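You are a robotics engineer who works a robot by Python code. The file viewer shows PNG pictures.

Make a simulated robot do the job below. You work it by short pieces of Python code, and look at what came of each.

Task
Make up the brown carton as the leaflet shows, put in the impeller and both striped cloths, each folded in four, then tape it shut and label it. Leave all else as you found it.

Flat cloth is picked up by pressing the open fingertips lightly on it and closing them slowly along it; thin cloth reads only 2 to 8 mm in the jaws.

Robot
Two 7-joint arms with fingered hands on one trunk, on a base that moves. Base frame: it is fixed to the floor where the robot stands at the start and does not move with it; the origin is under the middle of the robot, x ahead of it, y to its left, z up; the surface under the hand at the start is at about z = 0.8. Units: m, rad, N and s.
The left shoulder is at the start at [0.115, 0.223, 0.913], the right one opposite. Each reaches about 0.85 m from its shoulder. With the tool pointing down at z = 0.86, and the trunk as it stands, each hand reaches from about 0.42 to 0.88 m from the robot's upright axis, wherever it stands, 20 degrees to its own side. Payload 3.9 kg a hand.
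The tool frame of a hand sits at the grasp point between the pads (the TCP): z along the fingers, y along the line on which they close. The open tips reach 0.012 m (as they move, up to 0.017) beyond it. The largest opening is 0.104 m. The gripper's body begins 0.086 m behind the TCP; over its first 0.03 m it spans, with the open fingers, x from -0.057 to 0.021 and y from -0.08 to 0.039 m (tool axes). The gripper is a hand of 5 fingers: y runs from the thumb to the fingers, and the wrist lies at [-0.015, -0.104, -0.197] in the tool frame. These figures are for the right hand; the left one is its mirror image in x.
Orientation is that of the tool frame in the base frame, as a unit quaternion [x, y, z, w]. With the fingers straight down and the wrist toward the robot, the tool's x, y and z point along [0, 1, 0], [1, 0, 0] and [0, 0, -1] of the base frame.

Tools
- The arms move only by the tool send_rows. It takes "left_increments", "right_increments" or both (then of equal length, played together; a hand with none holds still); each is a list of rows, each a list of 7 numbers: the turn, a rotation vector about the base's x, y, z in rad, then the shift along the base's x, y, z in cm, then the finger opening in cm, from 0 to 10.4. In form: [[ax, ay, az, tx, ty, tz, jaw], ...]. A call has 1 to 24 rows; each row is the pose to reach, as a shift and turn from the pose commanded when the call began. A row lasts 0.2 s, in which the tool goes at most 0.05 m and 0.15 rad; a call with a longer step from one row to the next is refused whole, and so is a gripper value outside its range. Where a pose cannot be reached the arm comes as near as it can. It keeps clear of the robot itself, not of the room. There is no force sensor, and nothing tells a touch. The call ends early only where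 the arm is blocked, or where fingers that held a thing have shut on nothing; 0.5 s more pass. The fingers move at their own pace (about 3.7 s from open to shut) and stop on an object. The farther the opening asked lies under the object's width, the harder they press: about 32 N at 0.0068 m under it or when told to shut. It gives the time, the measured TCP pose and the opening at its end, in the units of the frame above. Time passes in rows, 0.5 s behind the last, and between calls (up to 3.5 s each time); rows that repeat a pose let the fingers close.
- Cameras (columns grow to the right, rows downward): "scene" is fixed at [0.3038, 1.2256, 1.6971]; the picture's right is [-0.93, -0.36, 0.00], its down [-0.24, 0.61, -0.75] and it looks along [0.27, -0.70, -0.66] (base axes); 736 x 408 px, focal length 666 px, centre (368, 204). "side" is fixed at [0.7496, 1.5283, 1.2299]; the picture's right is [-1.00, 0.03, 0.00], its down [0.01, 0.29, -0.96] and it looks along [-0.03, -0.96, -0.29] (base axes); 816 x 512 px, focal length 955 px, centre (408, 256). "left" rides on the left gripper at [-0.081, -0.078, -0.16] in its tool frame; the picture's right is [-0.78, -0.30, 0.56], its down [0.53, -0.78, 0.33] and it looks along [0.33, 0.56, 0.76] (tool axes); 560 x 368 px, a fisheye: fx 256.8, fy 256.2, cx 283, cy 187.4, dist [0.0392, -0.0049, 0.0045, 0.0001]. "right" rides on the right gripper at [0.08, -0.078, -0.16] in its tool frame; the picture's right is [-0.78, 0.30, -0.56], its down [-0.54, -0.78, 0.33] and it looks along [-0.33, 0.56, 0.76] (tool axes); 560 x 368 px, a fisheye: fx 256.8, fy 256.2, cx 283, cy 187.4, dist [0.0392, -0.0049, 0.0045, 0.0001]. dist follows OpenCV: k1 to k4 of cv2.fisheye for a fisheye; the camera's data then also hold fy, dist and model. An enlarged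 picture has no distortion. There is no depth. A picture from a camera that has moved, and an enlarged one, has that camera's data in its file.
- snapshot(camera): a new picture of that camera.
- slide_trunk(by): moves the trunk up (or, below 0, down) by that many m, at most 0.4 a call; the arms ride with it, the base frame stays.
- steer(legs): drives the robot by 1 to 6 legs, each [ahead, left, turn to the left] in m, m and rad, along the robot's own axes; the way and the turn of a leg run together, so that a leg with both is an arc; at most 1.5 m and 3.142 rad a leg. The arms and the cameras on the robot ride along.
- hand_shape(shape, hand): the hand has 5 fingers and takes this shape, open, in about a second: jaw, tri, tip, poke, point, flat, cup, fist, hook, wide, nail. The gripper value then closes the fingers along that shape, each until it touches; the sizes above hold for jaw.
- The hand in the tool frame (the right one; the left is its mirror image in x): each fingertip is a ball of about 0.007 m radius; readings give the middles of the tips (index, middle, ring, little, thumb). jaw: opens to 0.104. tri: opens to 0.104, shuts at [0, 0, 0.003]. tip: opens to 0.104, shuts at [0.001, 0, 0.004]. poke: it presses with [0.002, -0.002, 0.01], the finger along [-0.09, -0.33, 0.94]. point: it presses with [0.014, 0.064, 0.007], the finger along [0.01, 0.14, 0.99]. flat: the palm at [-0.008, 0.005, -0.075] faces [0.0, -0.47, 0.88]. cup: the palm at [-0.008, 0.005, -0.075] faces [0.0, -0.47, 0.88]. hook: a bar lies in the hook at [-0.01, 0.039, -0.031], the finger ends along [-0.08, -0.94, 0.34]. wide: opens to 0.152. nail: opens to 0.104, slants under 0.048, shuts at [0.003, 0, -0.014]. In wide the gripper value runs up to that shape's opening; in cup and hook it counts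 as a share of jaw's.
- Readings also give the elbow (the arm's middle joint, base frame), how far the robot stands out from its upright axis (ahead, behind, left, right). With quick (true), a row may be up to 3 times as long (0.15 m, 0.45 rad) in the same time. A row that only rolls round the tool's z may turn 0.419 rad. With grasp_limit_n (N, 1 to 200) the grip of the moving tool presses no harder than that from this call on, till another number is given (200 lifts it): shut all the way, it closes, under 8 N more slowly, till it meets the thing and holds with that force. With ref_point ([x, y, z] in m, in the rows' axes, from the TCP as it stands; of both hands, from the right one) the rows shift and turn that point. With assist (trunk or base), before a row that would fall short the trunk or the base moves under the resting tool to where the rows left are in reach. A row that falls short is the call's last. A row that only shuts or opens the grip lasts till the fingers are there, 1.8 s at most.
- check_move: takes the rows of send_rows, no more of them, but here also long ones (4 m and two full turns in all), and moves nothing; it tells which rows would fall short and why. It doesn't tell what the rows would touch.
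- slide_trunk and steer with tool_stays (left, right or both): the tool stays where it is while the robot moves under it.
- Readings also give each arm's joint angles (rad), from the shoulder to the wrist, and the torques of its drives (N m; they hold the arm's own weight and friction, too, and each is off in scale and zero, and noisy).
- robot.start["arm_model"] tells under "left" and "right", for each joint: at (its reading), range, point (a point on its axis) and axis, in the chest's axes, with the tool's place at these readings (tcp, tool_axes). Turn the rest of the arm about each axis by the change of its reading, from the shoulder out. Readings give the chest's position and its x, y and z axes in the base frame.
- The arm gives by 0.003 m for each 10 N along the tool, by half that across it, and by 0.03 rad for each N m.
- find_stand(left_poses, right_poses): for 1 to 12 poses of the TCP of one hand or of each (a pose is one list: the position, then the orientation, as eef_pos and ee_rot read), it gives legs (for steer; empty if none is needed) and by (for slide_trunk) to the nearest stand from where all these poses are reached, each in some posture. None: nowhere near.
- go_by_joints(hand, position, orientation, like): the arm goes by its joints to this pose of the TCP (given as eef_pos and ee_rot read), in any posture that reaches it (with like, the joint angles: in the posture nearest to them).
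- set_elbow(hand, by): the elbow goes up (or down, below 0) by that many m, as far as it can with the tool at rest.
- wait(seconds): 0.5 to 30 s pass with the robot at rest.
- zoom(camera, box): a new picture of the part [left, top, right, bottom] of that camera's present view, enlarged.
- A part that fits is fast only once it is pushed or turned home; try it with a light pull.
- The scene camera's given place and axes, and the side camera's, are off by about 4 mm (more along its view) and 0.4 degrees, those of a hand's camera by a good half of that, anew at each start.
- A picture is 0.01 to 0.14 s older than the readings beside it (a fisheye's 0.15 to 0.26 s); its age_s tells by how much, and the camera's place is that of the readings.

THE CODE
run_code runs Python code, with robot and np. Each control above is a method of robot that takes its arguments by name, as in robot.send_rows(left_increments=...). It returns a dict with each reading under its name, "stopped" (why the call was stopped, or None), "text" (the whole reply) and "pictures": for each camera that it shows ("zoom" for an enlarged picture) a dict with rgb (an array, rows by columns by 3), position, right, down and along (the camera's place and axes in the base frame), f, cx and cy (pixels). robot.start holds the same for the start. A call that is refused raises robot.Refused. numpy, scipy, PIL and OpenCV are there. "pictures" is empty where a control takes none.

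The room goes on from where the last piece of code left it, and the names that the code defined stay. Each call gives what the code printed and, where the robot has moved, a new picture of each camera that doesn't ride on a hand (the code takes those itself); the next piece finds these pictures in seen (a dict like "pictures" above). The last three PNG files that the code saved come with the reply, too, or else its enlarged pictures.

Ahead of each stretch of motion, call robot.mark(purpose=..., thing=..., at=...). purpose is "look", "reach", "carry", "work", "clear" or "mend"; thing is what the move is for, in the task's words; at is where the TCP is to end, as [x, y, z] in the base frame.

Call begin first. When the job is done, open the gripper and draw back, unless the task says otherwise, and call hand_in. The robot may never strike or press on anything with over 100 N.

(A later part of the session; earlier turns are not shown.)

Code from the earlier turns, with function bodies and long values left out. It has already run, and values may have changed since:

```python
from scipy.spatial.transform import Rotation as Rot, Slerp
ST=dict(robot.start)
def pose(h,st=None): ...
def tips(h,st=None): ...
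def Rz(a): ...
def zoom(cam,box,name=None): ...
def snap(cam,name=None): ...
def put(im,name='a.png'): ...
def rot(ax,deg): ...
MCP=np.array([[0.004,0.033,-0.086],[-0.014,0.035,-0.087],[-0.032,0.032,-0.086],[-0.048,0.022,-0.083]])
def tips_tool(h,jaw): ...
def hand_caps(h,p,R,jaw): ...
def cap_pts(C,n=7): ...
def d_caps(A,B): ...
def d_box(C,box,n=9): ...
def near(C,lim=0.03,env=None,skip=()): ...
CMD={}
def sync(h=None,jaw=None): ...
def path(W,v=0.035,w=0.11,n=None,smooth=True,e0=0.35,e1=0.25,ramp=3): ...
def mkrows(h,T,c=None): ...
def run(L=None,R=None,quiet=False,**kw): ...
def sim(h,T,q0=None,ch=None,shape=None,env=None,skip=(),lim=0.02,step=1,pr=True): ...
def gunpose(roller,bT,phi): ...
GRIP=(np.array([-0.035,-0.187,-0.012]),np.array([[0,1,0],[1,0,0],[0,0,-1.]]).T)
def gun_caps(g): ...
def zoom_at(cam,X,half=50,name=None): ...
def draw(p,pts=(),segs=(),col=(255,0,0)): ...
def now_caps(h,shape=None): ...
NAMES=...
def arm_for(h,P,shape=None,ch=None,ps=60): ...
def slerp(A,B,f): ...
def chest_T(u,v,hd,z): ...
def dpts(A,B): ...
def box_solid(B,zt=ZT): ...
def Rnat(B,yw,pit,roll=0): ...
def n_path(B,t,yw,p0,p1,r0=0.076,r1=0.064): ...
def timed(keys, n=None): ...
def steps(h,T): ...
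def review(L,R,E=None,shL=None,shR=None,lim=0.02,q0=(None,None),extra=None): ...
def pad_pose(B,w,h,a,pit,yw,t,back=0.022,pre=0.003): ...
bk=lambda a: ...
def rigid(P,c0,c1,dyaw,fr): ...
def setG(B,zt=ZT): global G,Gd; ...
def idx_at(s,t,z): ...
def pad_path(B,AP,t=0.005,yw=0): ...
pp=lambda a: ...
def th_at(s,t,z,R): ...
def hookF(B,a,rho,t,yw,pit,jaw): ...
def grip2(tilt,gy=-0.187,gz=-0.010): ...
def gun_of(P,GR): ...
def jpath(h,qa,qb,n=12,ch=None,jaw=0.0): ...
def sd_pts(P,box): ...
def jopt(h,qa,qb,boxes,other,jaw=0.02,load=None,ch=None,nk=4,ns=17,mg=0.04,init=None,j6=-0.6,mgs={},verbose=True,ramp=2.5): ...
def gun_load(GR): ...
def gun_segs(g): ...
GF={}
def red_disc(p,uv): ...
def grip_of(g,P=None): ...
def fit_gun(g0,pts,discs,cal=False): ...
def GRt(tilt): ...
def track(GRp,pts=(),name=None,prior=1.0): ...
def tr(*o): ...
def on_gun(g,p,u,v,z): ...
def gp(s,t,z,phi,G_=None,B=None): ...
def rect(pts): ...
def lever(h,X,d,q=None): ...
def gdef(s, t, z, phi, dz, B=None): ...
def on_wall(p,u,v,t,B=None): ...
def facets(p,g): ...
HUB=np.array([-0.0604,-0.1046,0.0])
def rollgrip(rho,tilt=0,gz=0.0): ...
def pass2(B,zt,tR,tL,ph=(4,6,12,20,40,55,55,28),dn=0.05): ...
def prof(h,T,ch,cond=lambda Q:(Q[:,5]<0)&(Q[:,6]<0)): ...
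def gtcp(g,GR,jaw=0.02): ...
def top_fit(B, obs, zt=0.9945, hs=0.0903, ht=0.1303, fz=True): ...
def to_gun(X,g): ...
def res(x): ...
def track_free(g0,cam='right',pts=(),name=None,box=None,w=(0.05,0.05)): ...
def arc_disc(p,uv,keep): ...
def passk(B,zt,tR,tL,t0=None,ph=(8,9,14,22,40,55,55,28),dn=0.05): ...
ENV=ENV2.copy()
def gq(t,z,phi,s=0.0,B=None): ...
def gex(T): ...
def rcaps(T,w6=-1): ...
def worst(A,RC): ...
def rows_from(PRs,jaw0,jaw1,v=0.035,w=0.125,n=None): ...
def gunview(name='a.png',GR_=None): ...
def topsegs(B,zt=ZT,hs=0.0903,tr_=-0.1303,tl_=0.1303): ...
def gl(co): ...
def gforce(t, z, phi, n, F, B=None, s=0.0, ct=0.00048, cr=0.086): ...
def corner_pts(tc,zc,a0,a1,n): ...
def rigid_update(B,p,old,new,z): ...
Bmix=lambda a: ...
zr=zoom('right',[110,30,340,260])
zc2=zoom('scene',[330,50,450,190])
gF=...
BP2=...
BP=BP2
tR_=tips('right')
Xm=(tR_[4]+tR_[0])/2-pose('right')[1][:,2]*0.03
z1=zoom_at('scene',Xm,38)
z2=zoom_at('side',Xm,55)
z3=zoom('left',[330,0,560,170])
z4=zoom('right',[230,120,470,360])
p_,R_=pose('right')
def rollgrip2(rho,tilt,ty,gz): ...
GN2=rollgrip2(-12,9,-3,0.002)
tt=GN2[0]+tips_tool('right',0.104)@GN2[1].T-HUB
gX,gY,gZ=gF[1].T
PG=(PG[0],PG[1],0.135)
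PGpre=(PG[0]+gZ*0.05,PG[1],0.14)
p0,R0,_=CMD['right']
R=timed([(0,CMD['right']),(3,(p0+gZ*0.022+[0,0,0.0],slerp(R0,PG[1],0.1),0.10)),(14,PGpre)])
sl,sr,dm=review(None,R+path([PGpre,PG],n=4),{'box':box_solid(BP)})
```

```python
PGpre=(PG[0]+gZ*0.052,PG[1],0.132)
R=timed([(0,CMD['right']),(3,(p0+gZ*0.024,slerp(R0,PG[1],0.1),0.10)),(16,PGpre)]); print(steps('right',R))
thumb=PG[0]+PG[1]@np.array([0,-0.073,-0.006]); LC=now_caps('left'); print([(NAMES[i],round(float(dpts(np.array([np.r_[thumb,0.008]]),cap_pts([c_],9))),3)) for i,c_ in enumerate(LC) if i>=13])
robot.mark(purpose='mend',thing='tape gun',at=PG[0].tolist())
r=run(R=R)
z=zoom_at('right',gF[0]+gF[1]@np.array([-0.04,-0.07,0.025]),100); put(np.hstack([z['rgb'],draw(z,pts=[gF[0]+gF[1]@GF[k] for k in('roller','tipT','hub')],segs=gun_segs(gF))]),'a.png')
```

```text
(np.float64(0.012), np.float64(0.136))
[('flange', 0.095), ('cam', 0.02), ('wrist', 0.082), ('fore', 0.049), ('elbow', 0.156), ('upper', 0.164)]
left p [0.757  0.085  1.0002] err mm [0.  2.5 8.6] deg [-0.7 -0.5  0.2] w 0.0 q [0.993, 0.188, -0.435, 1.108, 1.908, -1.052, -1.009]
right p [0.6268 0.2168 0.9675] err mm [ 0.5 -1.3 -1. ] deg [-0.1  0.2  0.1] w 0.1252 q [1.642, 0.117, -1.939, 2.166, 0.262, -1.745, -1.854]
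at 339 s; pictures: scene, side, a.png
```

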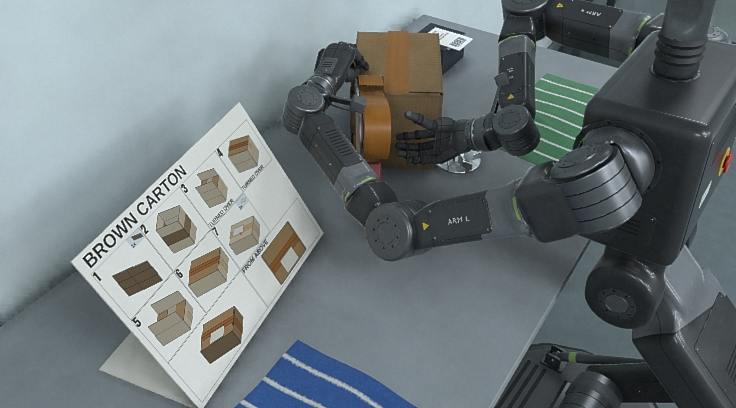

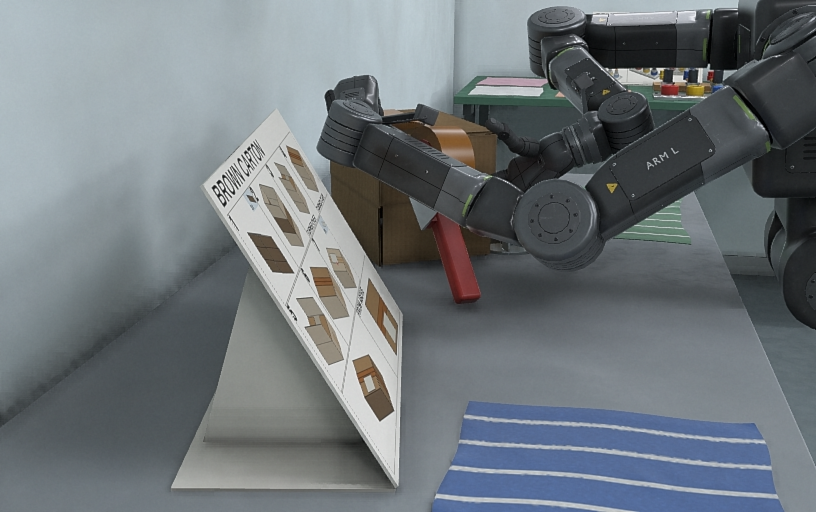

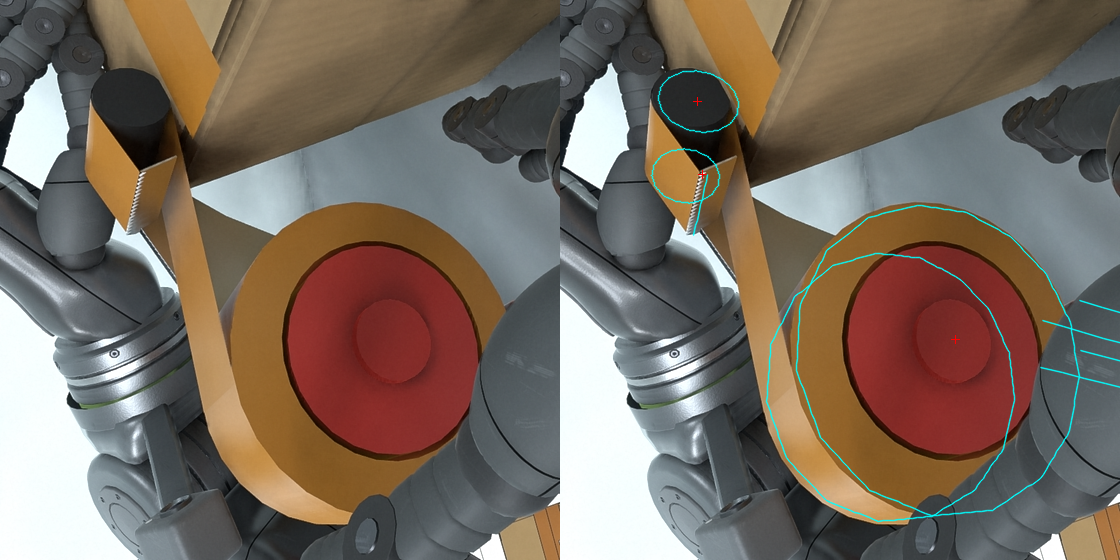

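```python
c=np.array([(289,340),(297,295),(320,264),(345,251),(372,247),(410,255),(450,285),(470,318),(296,385),(325,428),(365,452),(400,455),(440,440)],float)
gF2=fit_gun(gF,[(z,'roller',130,98),(z,'tipT',141,172),(z,'tipB',129,233),(z,'root',176,156),(z,'hub',393,341),(zr,'roller',152,475),(zr,'tipT',241,498),(zr,'hub',391,317),(zc2,'tipT',349,103),(zc2,'tipB',277,102)],[(z,c)])
print((gF2[0]+gF2[1]@HUB)-(gF[0]+gF[1]@HUB),Rot.from_matrix(gF2[1]@gF[1].T).as_rotvec(degrees=True))
gF=gF2; gX,gY,gZ=gF[1].T
PG=gtcp(gF,GN2); JG=0.093
R=timed([(0,CMD['right']),(6,(PG[0],PG[1],0.132))])
r=run(R=R+[(PG[0],PG[1],JG)]*2)
tt=((tips('right')-gF[0])@gF[1]-HUB); print(tt.round(4),np.hypot(tt[:,0],tt[:,1]))
z,g_=gunview(GR_=GN2)
```

```text
gun res 8.8 0.46
[-0.0011 -0.001   0.0002] [-0.9183  1.8702 -0.4763]
left p [0.757  0.0851 1.0001] err mm [0.  2.6 8.5] deg [-0.7 -0.6  0.2] w 0.0 q [0.993, 0.188, -0.435, 1.108, 1.908, -1.052, -1.009]
right p [0.6716 0.2394 0.971 ] err mm [-0.1 -1.  -1.4] deg [0.2 0.1 0.3] w 0.1204 q [1.656, 0.058, -1.885, 1.984, 0.34, -1.628, -1.93]
[[ 0.0548  0.0022  0.0023]
 [ 0.0615 -0.0178  0.0038]
 [ 0.051  -0.0326  0.0018]
 [ 0.0447 -0.0472  0.0166]
 [-0.0592  0.0208  0.0028]] [0.0549 0.064  0.0605 0.065  0.0628]
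at 345 s; pictures: scene, side, a.png
```

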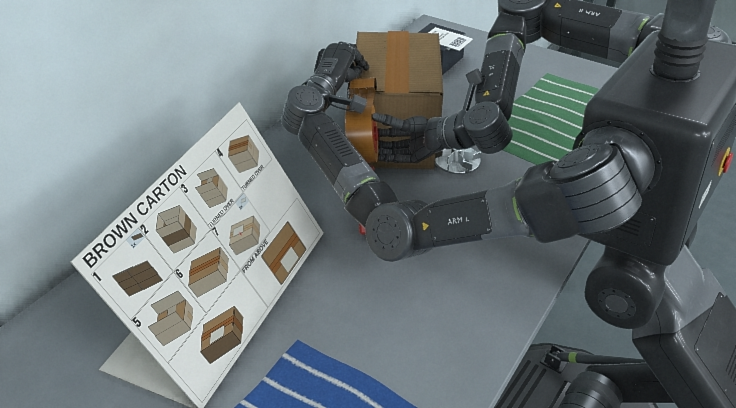

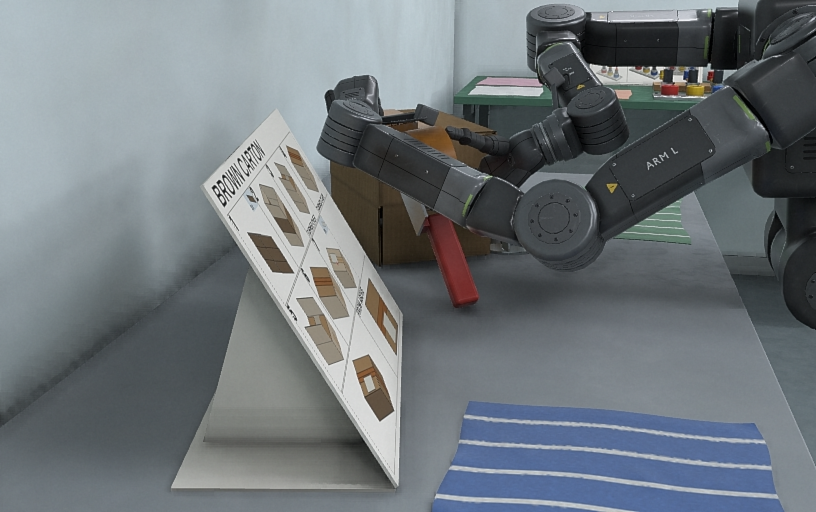

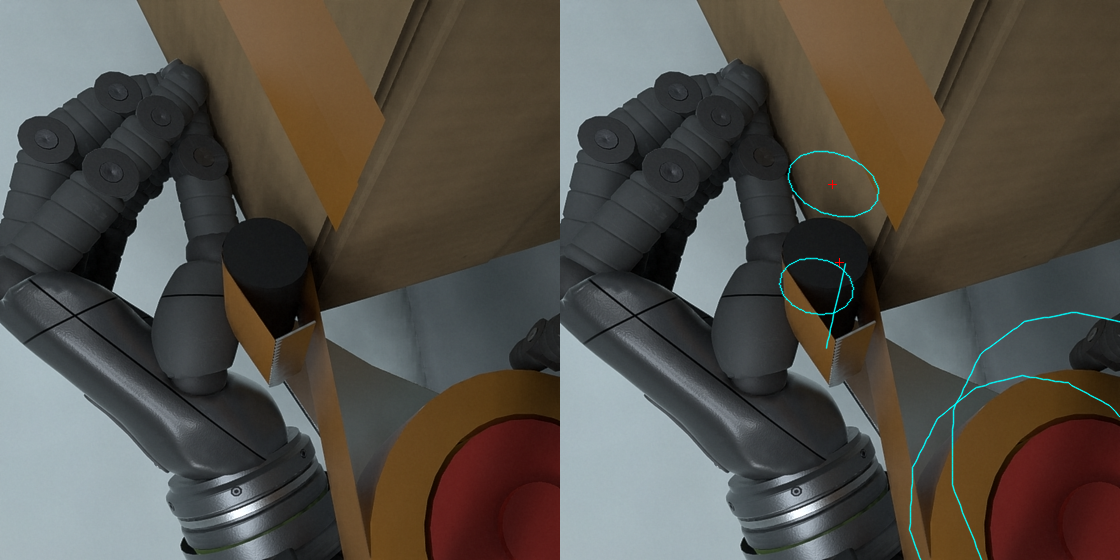

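```python
print(ST['right_fingertips'])
zr=zoom('right',[130,100,390,360]); put(zr['rgb'],'a.png')
zc2=zoom('scene',[320,50,460,190]); put(zc2['rgb'],'b.png')
pl=snap('left'); zs=zoom('side',[350,90,550,320]); put(np.vstack([np.pad(pl['rgb'],((0,0),(0,816-560),(0,0))),zs['rgb']]),'c.png')
```

```text
[[0.0063, 0.0514, 0.0049], [-0.0115, 0.0622, 0.0012], [-0.0282, 0.055, 0.0003], [-0.0414, 0.0527, -0.0168], [0.0014, -0.0638, -0.0021]]
at 345 s; pictures: a.png, b.png, c.png
```

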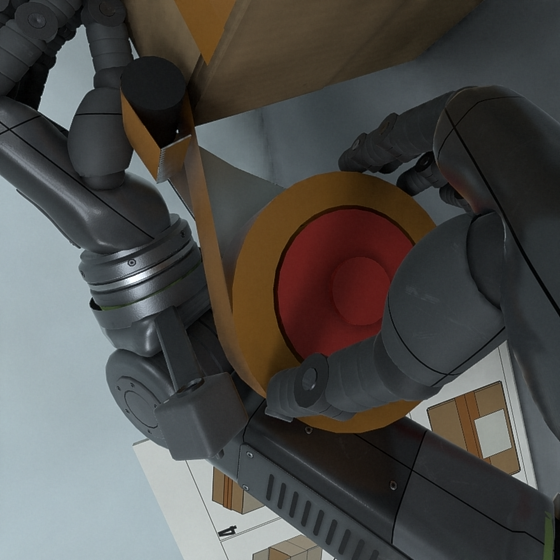

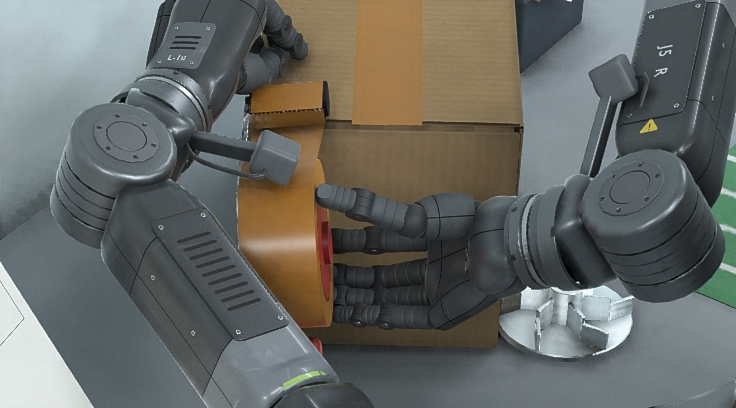

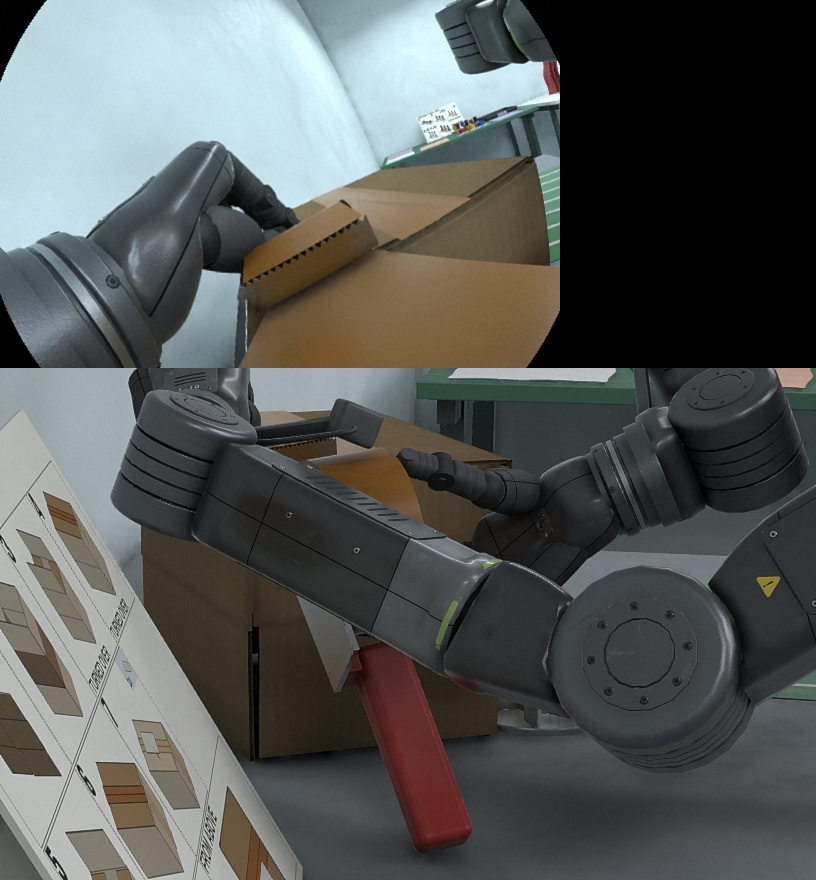

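```python
c=np.array([(280,290),(286,255),(305,228),(330,211),(355,208),(385,217),(408,236),(285,325),(300,350)],float)
gF3=fit_gun(gF,[(zr,'roller',156,85),(zr,'tipT',161,151),(zr,'tipB',158,182),(zr,'root',191,135),(zr,'hub',365,291),(zc2,'tipT',324,113),(zc2,'tipB',251,114),(zs,'hEnd',443,474),(pl,'tipT',363,215),(pl,'tipB',241,287)],[(zr,c)])
print(BP.inv(gF3[0]),(gF3[1].T@Rz(BP.yaw)).round(3),BP.inv(gF3[0]+gF3[1]@HUB),BP.inv(gF3[0]+gF3[1]@GF['hEnd']))
print('was',BP.inv(gF[0]),BP.inv(gF[0]+gF[1]@HUB),BP.inv(gF[0]+gF[1]@GF['hEnd']))
tt=((tips('right')-gF3[0])@gF3[1]-HUB); print(tt.round(4),np.hypot(tt[:,0],tt[:,1]))
print(worst(now_caps('left'),[now_caps('right')+gun_caps(gF3)]))
put(np.hstack([draw(zr,segs=gun_segs(gF3)),np.pad(draw(zs,segs=gun_segs(gF3)),((0,48),(0,0),(0,0)))]),'a.png'); put(draw(zc2,segs=gun_segs(gF3)+topsegs(BP,hs=0.092)),'b.png')
```

```text
gun res 4.0 0.59
[0.0672 0.1281 1.0073] [[-0.095 -0.754 -0.65 ]
 [ 0.072 -0.657  0.751]
 [-0.993  0.025  0.116]] [0.0654 0.2423 0.968 ] [0.0495 0.3472 0.8097]
was [0.0557 0.1158 1.0073] [0.0424 0.2294 0.9684] [0.0342 0.3345 0.8096]
[[ 0.0657  0.0094  0.0133]
 [ 0.0725 -0.0106  0.0131]
 [ 0.0619 -0.0254  0.0132]
 [ 0.0589 -0.0402  0.0287]
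 [-0.0456  0.0277  0.0382]] [0.0664 0.0733 0.0669 0.0713 0.0534]
[(-0.004, 'cam', 'roll', 0), (0.001, 'fore', 'roll', 0), (0.002, 'th1', 'roller', 0), (0.011, 'cam', 'th2', 0), (0.013, 'th2', 'roller', 0)]
at 345 s; pictures: a.png, b.png
```

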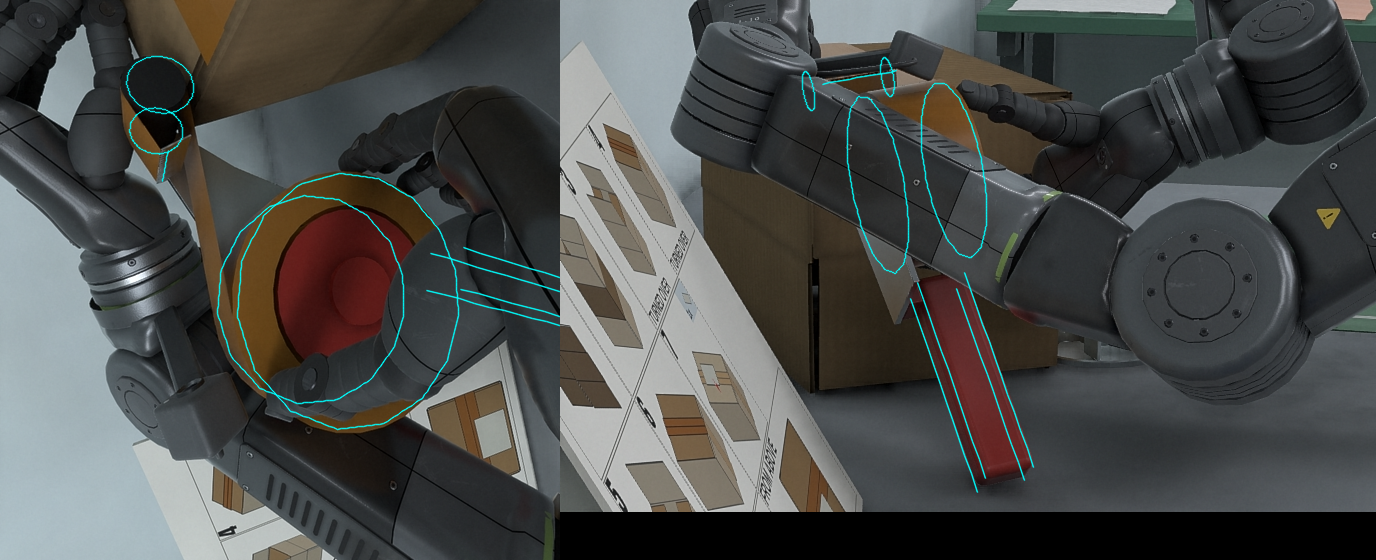

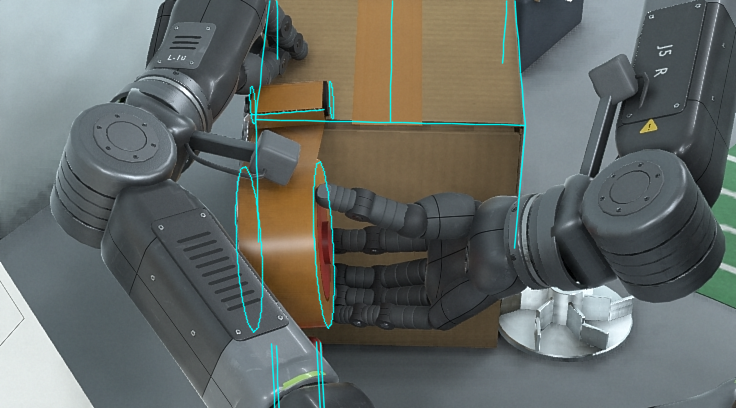

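```python
gF=gF3; gX,gY,gZ=gF[1].T
def hgrip(gy,tilt,ty=0,rho=0,gz=0.0):
    Rg=Rz(rho)@rot([0,1,0],ty)@rot([1,0,0],tilt)@GRIP[1]; return (np.array([-0.035,gy,gz])-Rg@np.array([-0.003,0,0.003]),Rg)
for tilt,ty in((0,0),(10,0),(-10,0),(-15,-8),(0,-10),(0,10)):
    G_=hgrip(-0.19,tilt,ty); P=gtcp(gF,G_,0.055); a=arm_for('right',P,ps=100)
    if a is None: print(tilt,ty,None); continue
    tt=G_[0]+tips_tool('right',0.02)@G_[1].T
    print(tilt,ty,round(a[1],2),a[0].round(2),near(a[2],0.05),'left',round(d_caps(a[2],now_caps('left')),3),'box',round(d_box(a[2],box_solid(BP)),3),'roll',round(d_caps(a[2],gun_caps(gF)[2:]),3),tt[:,2].round(3))
```

```text
0 0 0.26 [ 1.36 -0.13 -1.82  1.7   0.24 -1.75 -2.31] {'table': 0.022} left 0.035 box 0.075 roll 0.019 [-0.001 -0.001  0.003  0.016  0.   ]
10 0 0.23 [ 0.87 -0.16 -1.5   1.61 -0.41 -1.78 -2.66] {'table': 0.014} left 0.016 box 0.101 roll 0.019 [ 0.001 -0.002 -0.001  0.009  0.001]
-10 0 0.32 [ 1.48 -0.09 -1.83  1.76  0.43 -1.62 -2.37] {'table': 0.03} left 0.038 box 0.073 roll 0.018 [-0.002  0.     0.007  0.023 -0.   ]
-15 -8 0.29 [ 1.45 -0.11 -1.71  1.69  0.57 -1.7  -2.52] {'table': 0.039} left 0.037 box 0.07 roll 0.017 [-0.001  0.003  0.012  0.028 -0.003]
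0 -10 0.16 [ 1.46 -0.24 -1.84  1.59  0.5  -1.82 -2.24] {'table': 0.029} left 0.006 box 0.074 roll 0.019 [ 0.002  0.002  0.006  0.019 -0.003]
0 10 0.31 [ 1.47 -0.1  -1.99  1.78  0.18 -1.61 -2.13] {'table': 0.015} left 0.039 box 0.074 roll 0.019 [-0.004 -0.004 -0.     0.013  0.003]
at 345 s; pictures: none, as the robot has not moved
```

```python
GH2=hgrip(-0.189,-5,0,0,-0.004); PG=gtcp(gF,GH2,0.06); PGpre=(PG[0]+gZ*0.045,PG[1],0.06)
sync('right',0.125); p0,R0,_=CMD['right']
R=timed([(0,CMD['right']),(4,(p0+gZ*0.032,slerp(R0,PG[1],0.2),0.125)),(12,PGpre)])
sl,sr,dm=review(None,R+path([PGpre,PG],n=4),{'box':box_solid(BP)})
print([round(float(d_caps(a_[1],gun_caps(gF))),3) for a_ in sr]); assert dm>0.008
tx=robot.check_move(right_increments=mkrows('right',R))['text']; assert 'every row is in reach' in tx
robot.mark(purpose='mend',thing='tape gun',at=PG[0].tolist())
r=run(R=R)
z=zoom_at('right',gF[0]+gF[1]@np.array([-0.04,-0.15,0.02]),110); put(np.hstack([z['rgb'],draw(z,pts=[gF[0]+gF[1]@GF[k] for k in('roller','tipT','hub')],segs=gun_segs(gF))]),'a.png')
```

```text
right n 16 ikerr 0.0001 margin 0.24 q [ 1.57 -0.16 -1.96  1.72  0.49 -1.61 -2.18] {}
 arms (0.015, 'cam', 'th2') row 0
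 chest 0.087 steps None (np.float64(0.018), np.float64(0.047))
  left {'box': (-0.011, 0)}
  right {}
[0.015, 0.023, 0.029, 0.034, 0.034, 0.028, 0.024, 0.02, 0.022, 0.026, 0.031, 0.032, 0.026, 0.018, 0.015, 0.016]
left p [0.7571 0.0855 1.    ] err mm [0.1 3.  8.4] deg [-0.7 -0.5  0.2] w 0.0 q [0.993, 0.188, -0.435, 1.11, 1.906, -1.052, -1.009]
right p [0.6294 0.2837 0.896 ] err mm [-0.2  0.5  0.4] deg [-0.3 -0.2 -0.1] w 0.0528 q [1.449, -0.087, -1.868, 1.901, 0.358, -1.806, -2.248]
at 348 s; pictures: scene, side, a.png
```

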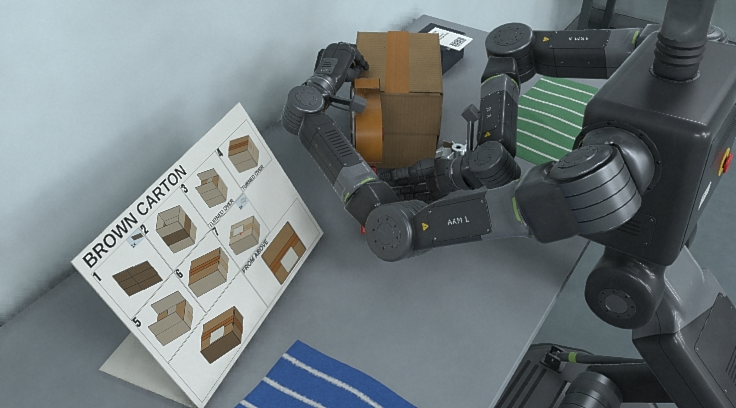

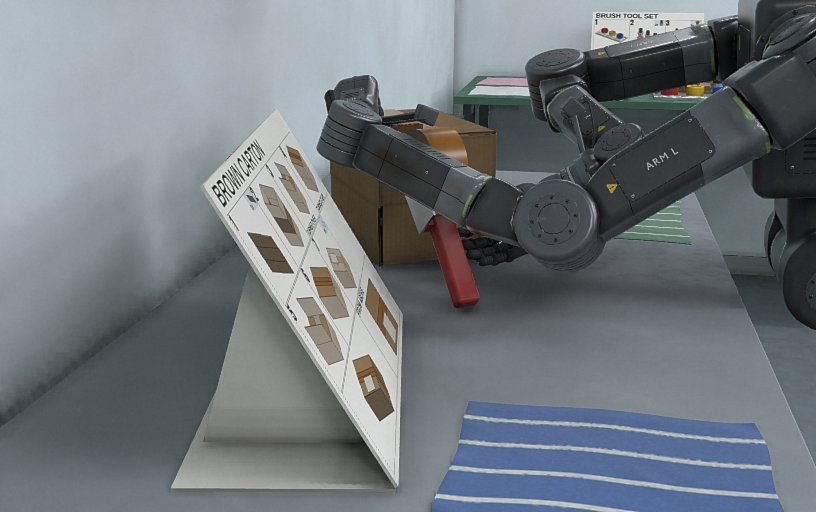

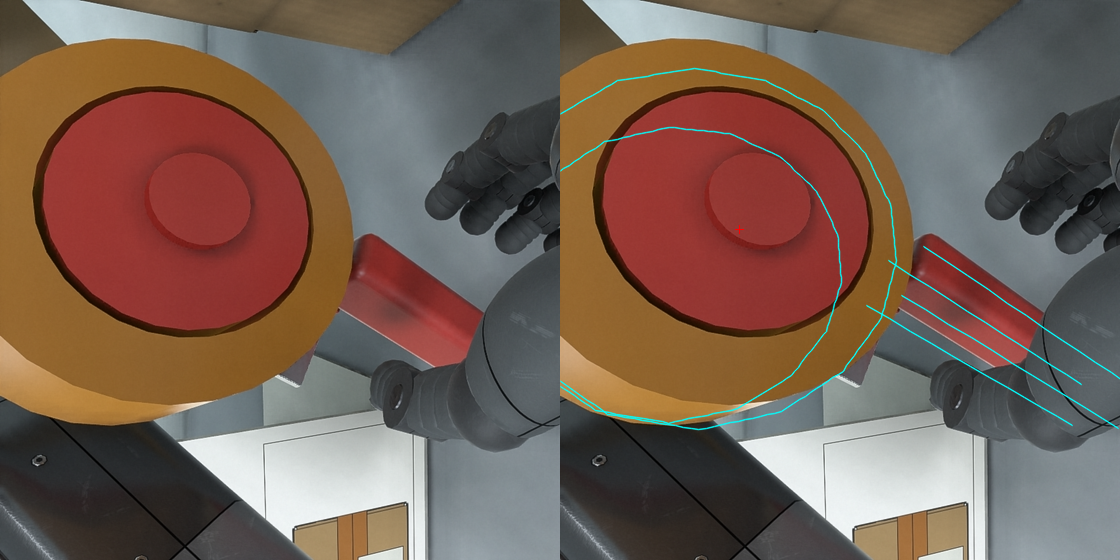

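```python
zc2=zoom('scene',[320,50,460,190]); zs=zoom('side',[350,90,550,320]); pl=snap('left'); zr=zoom('right',[20,20,260,260])
put(zc2['rgb'],'a.png'); put(np.vstack([np.pad(pl['rgb'],((0,0),(0,816-560),(0,0))),zs['rgb']]),'b.png'); put(zr['rgb'],'c.png')
```

```text
at 348 s; pictures: a.png, b.png, c.png
```

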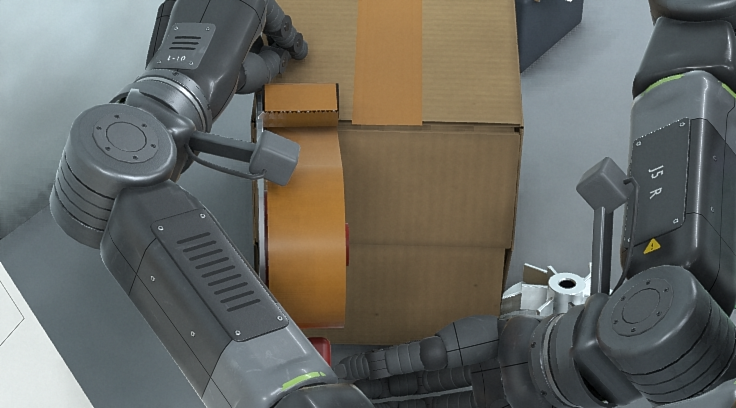

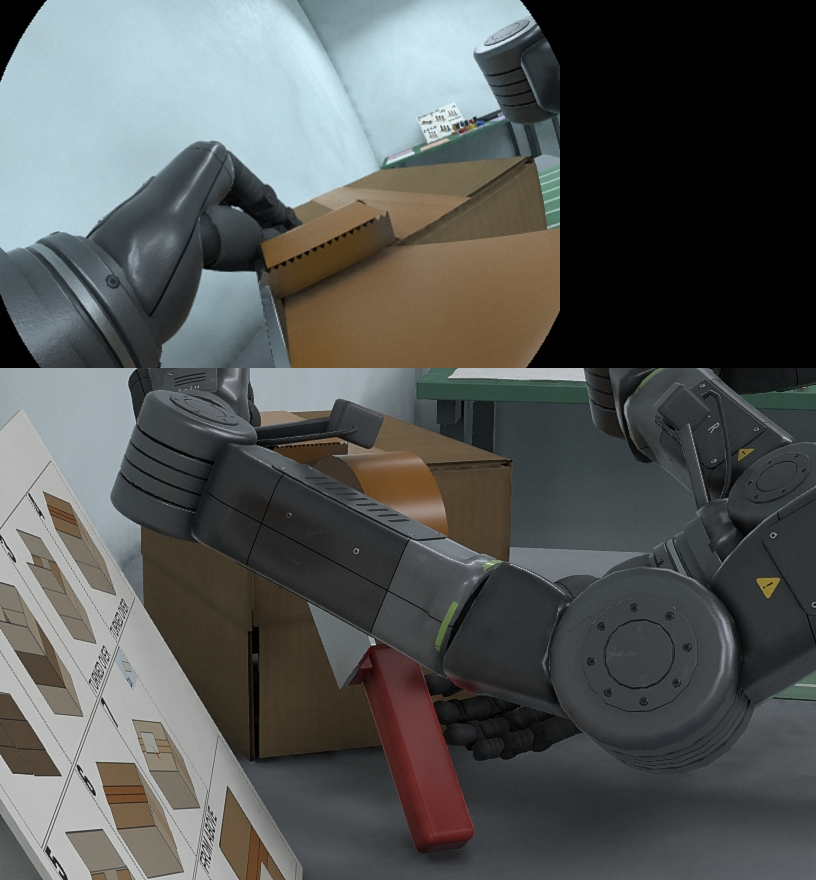

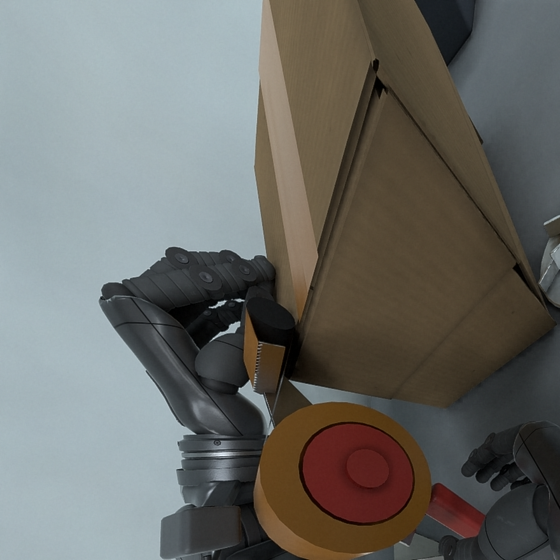

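```python
c=red_disc(z,(100,200))
gF=fit_gun(gF,[(z,'hub',199,199),(zr,'roller',270,313),(zr,'tipT',260,342),(zr,'tipB',254,389),(zr,'root',285,347),(zc2,'tipT',338,111),(zc2,'tipB',264,111),(zs,'hEnd',445,475),(pl,'tipT',386,211),(pl,'tipB',262,270)],[(z,c)])
print(BP.inv(gF[0]),(gF[1].T@Rz(BP.yaw)).round(3),BP.inv(gF[0]+gF[1]@HUB),BP.inv(gF[0]+gF[1]@GF['hEnd']))
gX,gY,gZ=gF[1].T
PG=gtcp(gF,GH2,0.06); print(((tips('right')-gF[0])@gF[1]).round(3))
R=timed([(0,CMD['right']),(2,(PG[0]+gZ*0.025,PG[1],0.06)),(5,PG)])
sl,sr,dm=review(None,R,{'box':box_solid(BP)}); print([round(float(d_caps(a_[1],gun_caps(gF))),3) for a_ in sr])
put(np.hstack([z['rgb'],draw(z,pts=[gF[0]+gF[1]@GF[k] for k in('roller','tipT','hub')],segs=gun_segs(gF))]),'a.png')
```

```text
gun res 3.4 0.33
[0.0595 0.1246 1.0077] [[ 0.003 -0.76  -0.65 ]
 [ 0.045 -0.649  0.759]
 [-0.999 -0.032  0.033]] [0.0546 0.2384 0.9675] [0.0461 0.3417 0.8075]
[[-0.011 -0.182  0.036]
 [-0.008 -0.198  0.038]
 [-0.008 -0.215  0.044]
 [-0.007 -0.227  0.059]
 [-0.074 -0.186  0.032]]
right n 5 ikerr 0.0000 margin 0.29 q [ 1.5  -0.09 -1.96  1.79  0.29 -1.61 -2.2 ] {'table': (0.019, 3)}
 arms (0.04, 'fore', 'th2') row 4
 chest 0.092 steps None (np.float64(0.01), np.float64(0.051))
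  left {'box': (-0.011, 0)}
  right {}
[0.023, 0.02, 0.017, 0.016, 0.016]
at 348 s; pictures: a.png
```

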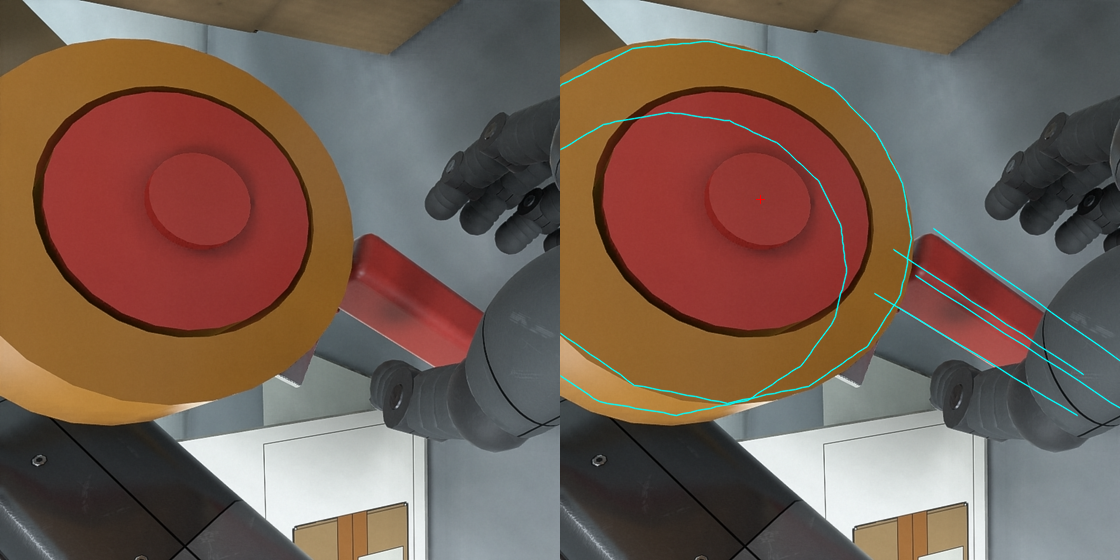

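```python
r=run(R=R+[(PG[0],PG[1],0.0)]*2)
print(((tips('right')-gF[0])@gF[1]).round(4))
g,GRh=track(GH2,name='a.png'); print(BP.inv(g[0]),(g[1].T@Rz(BP.yaw)).round(3))
```

```text
left p [0.7571 0.0855 1.0001] err mm [0.1 3.  8.5] deg [-0.7 -0.5  0.2] w 0.0 q [0.995, 0.188, -0.435, 1.112, 1.906, -1.052, -1.005]
right p [0.6681 0.2903 0.8896] err mm [0.2 0.2 0.3] deg [-0.6 -0.3  0.1] w 0.0124 q [1.335, -0.04, -1.817, 1.792, 0.141, -1.67, -2.389]
[[-0.0219 -0.1788 -0.0057]
 [-0.0218 -0.1951 -0.0033]
 [-0.0216 -0.2125  0.0004]
 [-0.0222 -0.2276  0.0139]
 [-0.0525 -0.1846 -0.0046]]
disc res 0.10 grip pos [-0.035  -0.1865 -0.0015] rot xyz [-6.6 -1.  -1.8]
[0.0548 0.1295 1.015 ] [[ 0.022 -0.787 -0.616]
 [ 0.016 -0.616  0.788]
 [-1.    -0.027 -0.001]]
at 352 s; pictures: scene, side, a.png
```

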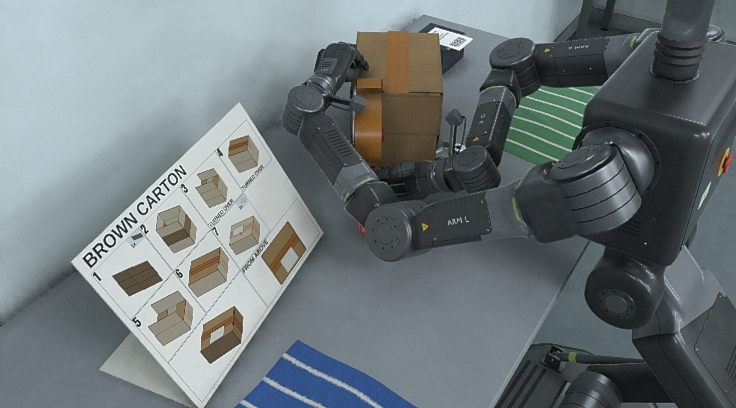

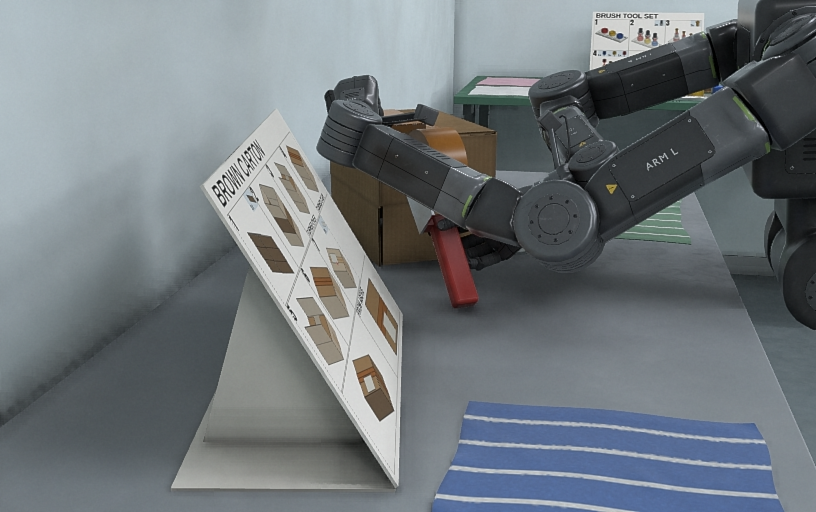

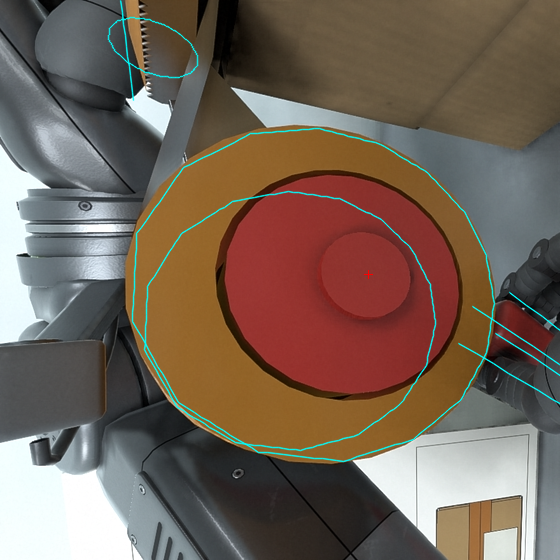

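```python
GRh=grip_of(gF)
ZT=0.9935
def glie(s,t,psi,z=None,B=None):
    B=B or BP; Rg=Rz(B.yaw+psi); return (B.P(s,t,(z or ZT)+0.030)-Rg@HUB,Rg)
LC=now_caps('left')
for psi in (-15,0,15,30,45):
    gL=glie(-0.03,-0.035,psi); o=[]
    for G_,j in((GRh,0.02),(rollgrip2(-12,9,-3,0.002),0.104)):
        P=gtcp(gL,G_,j); a=arm_for('right',(P[0],P[1],j),ps=70)
        o.append(None if a is None else (round(a[1],2),a[0].round(2).tolist(),round(d_caps(a[2],LC),3)))
    print(psi,BP.inv(gL[0]).round(3),round(d_caps(gun_caps(gL),LC),3),o)
```

```text
grip pos [-0.0353 -0.1856 -0.0015] rot xyz [-5.   0.   0.7]
-15 [0.055 0.05  1.024] -0.009 [(np.float64(0.67), [1.6, 0.7, -1.18, 1.43, 1.19, -1.33, 0.31], np.float64(0.163)), (np.float64(0.64), [1.54, 0.72, -1.13, 1.72, 1.12, -1.36, 0.86], np.float64(0.088))]
0 [0.03  0.07  1.024] 0.022 [(np.float64(0.75), [1.63, 0.65, -1.2, 1.27, 1.38, -1.26, -0.04], np.float64(0.145)), (np.float64(0.76), [1.55, 0.75, -1.14, 1.64, 1.32, -1.25, 0.52], np.float64(0.074))]
15 [0.001 0.082 1.024] 0.052 [(np.float64(0.75), [1.66, 0.57, -1.22, 1.09, 1.57, -1.25, -0.41], np.float64(0.123)), (np.float64(0.8), [1.57, 0.75, -1.16, 1.53, 1.55, -1.21, 0.16], np.float64(0.061))]
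30 [-0.03   0.086  1.024] 0.062 [(np.float64(0.69), [1.69, 0.46, -1.24, 0.87, 1.74, -1.32, -0.76], np.float64(0.099)), (np.float64(0.75), [1.6, 0.71, -1.18, 1.38, 1.77, -1.26, -0.21], np.float64(0.054))]
45 [-0.061  0.082  1.024] 0.061 [(np.float64(0.56), [1.72, 0.31, -1.25, 0.61, 1.86, -1.45, -1.11], np.float64(0.075)), (np.float64(0.63), [1.63, 0.64, -1.21, 1.2, 1.93, -1.38, -0.55], np.float64(0.053))]
at 352 s; pictures: none, as the robot has not moved
```

```python
gL=glie(-0.025,-0.035,20); PLay=gtcp(gL,GRh,0.0); PLpre=(PLay[0]+[0,0,0.035],PLay[1],0.0)
p0,R0,_=CMD['right']; P1=(p0-BP.S*0.065+[0,0,0.012],R0,0.0)
E1=timed([(0,CMD['right']),(2,(p0-BP.S*0.008+[0,0,0.004],R0,0.0)),(6,P1)])
s1=sim('right',E1); qa=s1[-1][0]
qb=arm_for('right',PLpre,ps=70)[0]
bx={'box':box_solid(BP,ZT),'table':ENV['table'],'imp':ENV['imp']}
PRs,Q=jopt('right',qa,qb,bx,LC,jaw=0.02,load=gun_load(GRh),mg=0.04)
T2=rows_from(PRs,0,0,w=0.11); print(len(T2))
TT_=E1+T2
def gex2(T,G_): return [gun_caps(gun_of(P,G_)) for P in T]
sl,sr,dm=review(None,TT_,{'box':box_solid(BP,ZT)},extra=gex2(TT_,GRh))
print([round(float(d_caps(a_[1],LC)),3) for a_ in sr])
print([round(float(d_box(a_[1],box_solid(BP,ZT))),3) for a_ in sr])
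print([round(float(min(d_box(a_[1],ENV[k]) for k in('table','imp'))),3) for a_ in sr])
print(np.array([np.r_[BP.inv(gun_of(P,GRh)[0]),gun_of(P,GRh)[1][2]] for P in TT_[::3]]).round(2))
```

```text
right n 6 ikerr 0.0000 margin 0.24 q [ 1.59 -0.08 -2.03  2.04  0.36 -1.77 -2.03] {}
cost 2.61 {'box': 0.031, 'table': 0.067, 'other': 0.034} margin 0.24 J6max -1.32
49
right n 55 ikerr 0.0002 margin 0.14 q [ 1.72  0.48 -1.18  0.94  1.62 -1.34 -0.54] {}
 arms (0.001, 'cam', 'roll') row 0
 chest 0.067 steps None (np.float64(0.034), np.float64(0.107))
  left {'box': (-0.01, 0)}
  right {'box': (0.0, 0)}
[0.001, 0.002, 0.007, 0.02, 0.034, 0.041, 0.041, 0.042, 0.048, 0.041, 0.028, 0.023, 0.028, 0.038, 0.048, 0.051, 0.052, 0.059, 0.068, 0.079, 0.084, 0.075, 0.063, 0.052, 0.043, 0.038, 0.039, 0.045, 0.053, 0.06, 0.064, 0.066, 0.064, 0.061, 0.054, 0.047, 0.04, 0.035, 0.033, 0.034, 0.037, 0.038, 0.04, 0.043, 0.047, 0.052, 0.057, 0.058, 0.057, 0.052, 0.05, 0.052, 0.06, 0.067, 0.064]
[0.0, 0.003, 0.005, 0.008, 0.01, 0.011, 0.022, 0.034, 0.031, 0.04, 0.053, 0.058, 0.062, 0.068, 0.076, 0.084, 0.094, 0.104, 0.107, 0.107, 0.107, 0.101, 0.094, 0.087, 0.082, 0.078, 0.077, 0.078, 0.082, 0.09, 0.1, 0.113, 0.118, 0.118, 0.111, 0.103, 0.097, 0.092, 0.087, 0.078, 0.07, 0.064, 0.058, 0.054, 0.05, 0.048, 0.046, 0.044, 0.042, 0.039, 0.038, 0.038, 0.039, 0.038, 0.037]
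[0.003, 0.006, 0.008, 0.011, 0.013, 0.014, 0.027, 0.054, 0.089, 0.123, 0.142, 0.159, 0.175, 0.19, 0.182, 0.16, 0.137, 0.121, 0.109, 0.101, 0.094, 0.089, 0.085, 0.082, 0.079, 0.077, 0.076, 0.076, 0.077, 0.082, 0.09, 0.095, 0.098, 0.103, 0.11, 0.117, 0.125, 0.134, 0.145, 0.158, 0.176, 0.205, 0.24, 0.232, 0.225, 0.22, 0.217, 0.214, 0.212, 0.211, 0.21, 0.209, 0.208, 0.207, 0.208]
[[ 0.06  0.12  1.01 -0.66  0.75  0.03]
 [ 0.02  0.12  1.01 -0.66  0.75  0.03]
 [-0.01  0.12  1.03 -0.67  0.74  0.01]
 [-0.03  0.07  1.09 -0.74  0.63 -0.22]
 [-0.05  0.05  1.12 -0.78  0.43 -0.46]
 [-0.04  0.04  1.12 -0.74  0.18 -0.65]
 [-0.02  0.05  1.12 -0.63 -0.07 -0.77]
 [ 0.02  0.06  1.13 -0.47 -0.27 -0.84]
 [ 0.06  0.09  1.13 -0.28 -0.43 -0.86]
 [ 0.09  0.13  1.14 -0.11 -0.55 -0.83]
 [ 0.11  0.16  1.14  0.08 -0.72 -0.69]
 [ 0.1   0.17  1.13  0.21 -0.87 -0.44]
 [ 0.08  0.18  1.11  0.24 -0.96 -0.16]
 [ 0.06  0.18  1.08  0.17 -0.98  0.14]
 [ 0.04  0.18  1.06  0.05 -0.91  0.42]
 [ 0.02  0.18  1.05 -0.08 -0.75  0.66]
 [ 0.01  0.17  1.05 -0.14 -0.5   0.85]
 [-0.    0.13  1.06 -0.1  -0.21  0.97]
 [-0.    0.08  1.06 -0.    0.    1.  ]]
at 352 s; pictures: none, as the robot has not moved
```

```python
def gtip(s,t,z,phi,tip,B=None):
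    B=B or BP; Rg=rot(B.T,tip)@gunpose([0,0,0],B.T,phi)[1]; return (B.P(s,t,z)-Rg@HUB,Rg)
gL=glie(-0.02,-0.035,45); print(np.abs(gtip(0,0,0,-45,90)[1]-gL[1]).max())
PLay=gtcp(gL,GRh,0.0); PLpre=(PLay[0]+[0,0,0.03],PLay[1],0.0)
gg=lambda *a: gtcp(gtip(*a),GRh,0.0)
TT_=timed([(0,CMD['right']),(2,(p0-BP.S*0.008+[0,0,0.004],R0,0.0)),(6,P1),(11,gg(-0.05,0.17,1.09,125,0)),(17,gg(-0.04,0.08,1.15,85,8)),(24,gg(-0.02,0.01,1.16,35,28)),(31,gg(-0.02,-0.02,1.12,-12,58)),(38,PLpre)])
sl,sr,dm=review(None,TT_,{'box':box_solid(BP,ZT)},extra=gex2(TT_,GRh))
print([round(float(d_caps(a_[1],LC)),3) for a_ in sr])
print([round(float(d_box(a_[1],box_solid(BP,ZT))),3) for a_ in sr])
print([round(float(min(d_box(a_[1],ENV[k]) for k in('table','imp'))),3) for a_ in sr])
print(np.array([a_[0] for a_ in sr[::3]]).round(2))
print(robot.check_move(right_increments=mkrows('right',TT_[:24]))['text'][:200])
```

```text
2.220446049250313e-16
right n 38 ikerr 0.0001 margin 0.15 q [ 1.76  0.18 -1.03  0.38  1.65 -1.56 -1.19] {}
 arms (0.001, 'cam', 'roll') row 0
 chest 0.060 steps None (np.float64(0.034), np.float64(0.151))
  left {'box': (-0.01, 0)}
  right {'box': (0.0, 0)}
[0.001, 0.002, 0.006, 0.018, 0.031, 0.041, 0.047, 0.053, 0.063, 0.073, 0.076, 0.085, 0.091, 0.092, 0.096, 0.105, 0.109, 0.11, 0.111, 0.112, 0.113, 0.113, 0.112, 0.11, 0.11, 0.108, 0.105, 0.102, 0.098, 0.096, 0.094, 0.092, 0.087, 0.082, 0.077, 0.071, 0.066, 0.064]
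[0.0, 0.003, 0.005, 0.006, 0.008, 0.011, 0.02, 0.034, 0.031, 0.037, 0.049, 0.054, 0.059, 0.068, 0.079, 0.082, 0.073, 0.067, 0.061, 0.057, 0.054, 0.05, 0.046, 0.041, 0.039, 0.038, 0.038, 0.04, 0.043, 0.048, 0.054, 0.056, 0.055, 0.051, 0.046, 0.039, 0.034, 0.032]
[0.003, 0.006, 0.008, 0.009, 0.011, 0.014, 0.026, 0.053, 0.087, 0.122, 0.151, 0.17, 0.19, 0.209, 0.229, 0.248, 0.246, 0.241, 0.236, 0.232, 0.227, 0.222, 0.216, 0.209, 0.204, 0.201, 0.2, 0.201, 0.204, 0.209, 0.214, 0.217, 0.216, 0.212, 0.206, 0.201, 0.196, 0.194]
[[ 1.44 -0.06 -1.9   1.8   0.24 -1.64 -2.27]
 [ 1.53 -0.08 -1.99  1.93  0.32 -1.71 -2.13]
 [ 1.64 -0.06 -2.04  2.09  0.4  -1.77 -1.99]
 [ 1.99  0.08 -1.96  2.31  0.66 -1.61 -1.79]
 [ 2.09  0.35 -1.76  2.35  0.9  -1.39 -1.87]
 [ 2.03  0.59 -1.5   2.23  1.27 -1.2  -2.06]
 [ 1.92  0.65 -1.27  1.99  1.6  -1.21 -2.16]
 [ 1.81  0.59 -1.06  1.68  1.81 -1.34 -2.13]
 [ 1.74  0.51 -0.93  1.41  1.88 -1.43 -1.99]
 [ 1.74  0.44 -0.91  1.14  1.89 -1.47 -1.77]
 [ 1.73  0.37 -0.88  0.89  1.87 -1.5  -1.56]
 [ 1.75  0.31 -0.99  0.71  1.77 -1.52 -1.3 ]
 [ 1.76  0.2  -1.04  0.42  1.68 -1.55 -1.18]]
every row is in reach
right fingertips at the last pose, as now bent (base frame): [[0.682, 0.096, 1.192], [0.683, 0.107, 1.205], [0.682, 0.117, 1.219], [0.674, 0.123, 1.237], [0.698, 0.079, 1.213]]
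at 352 s; pictures: scene, side
```

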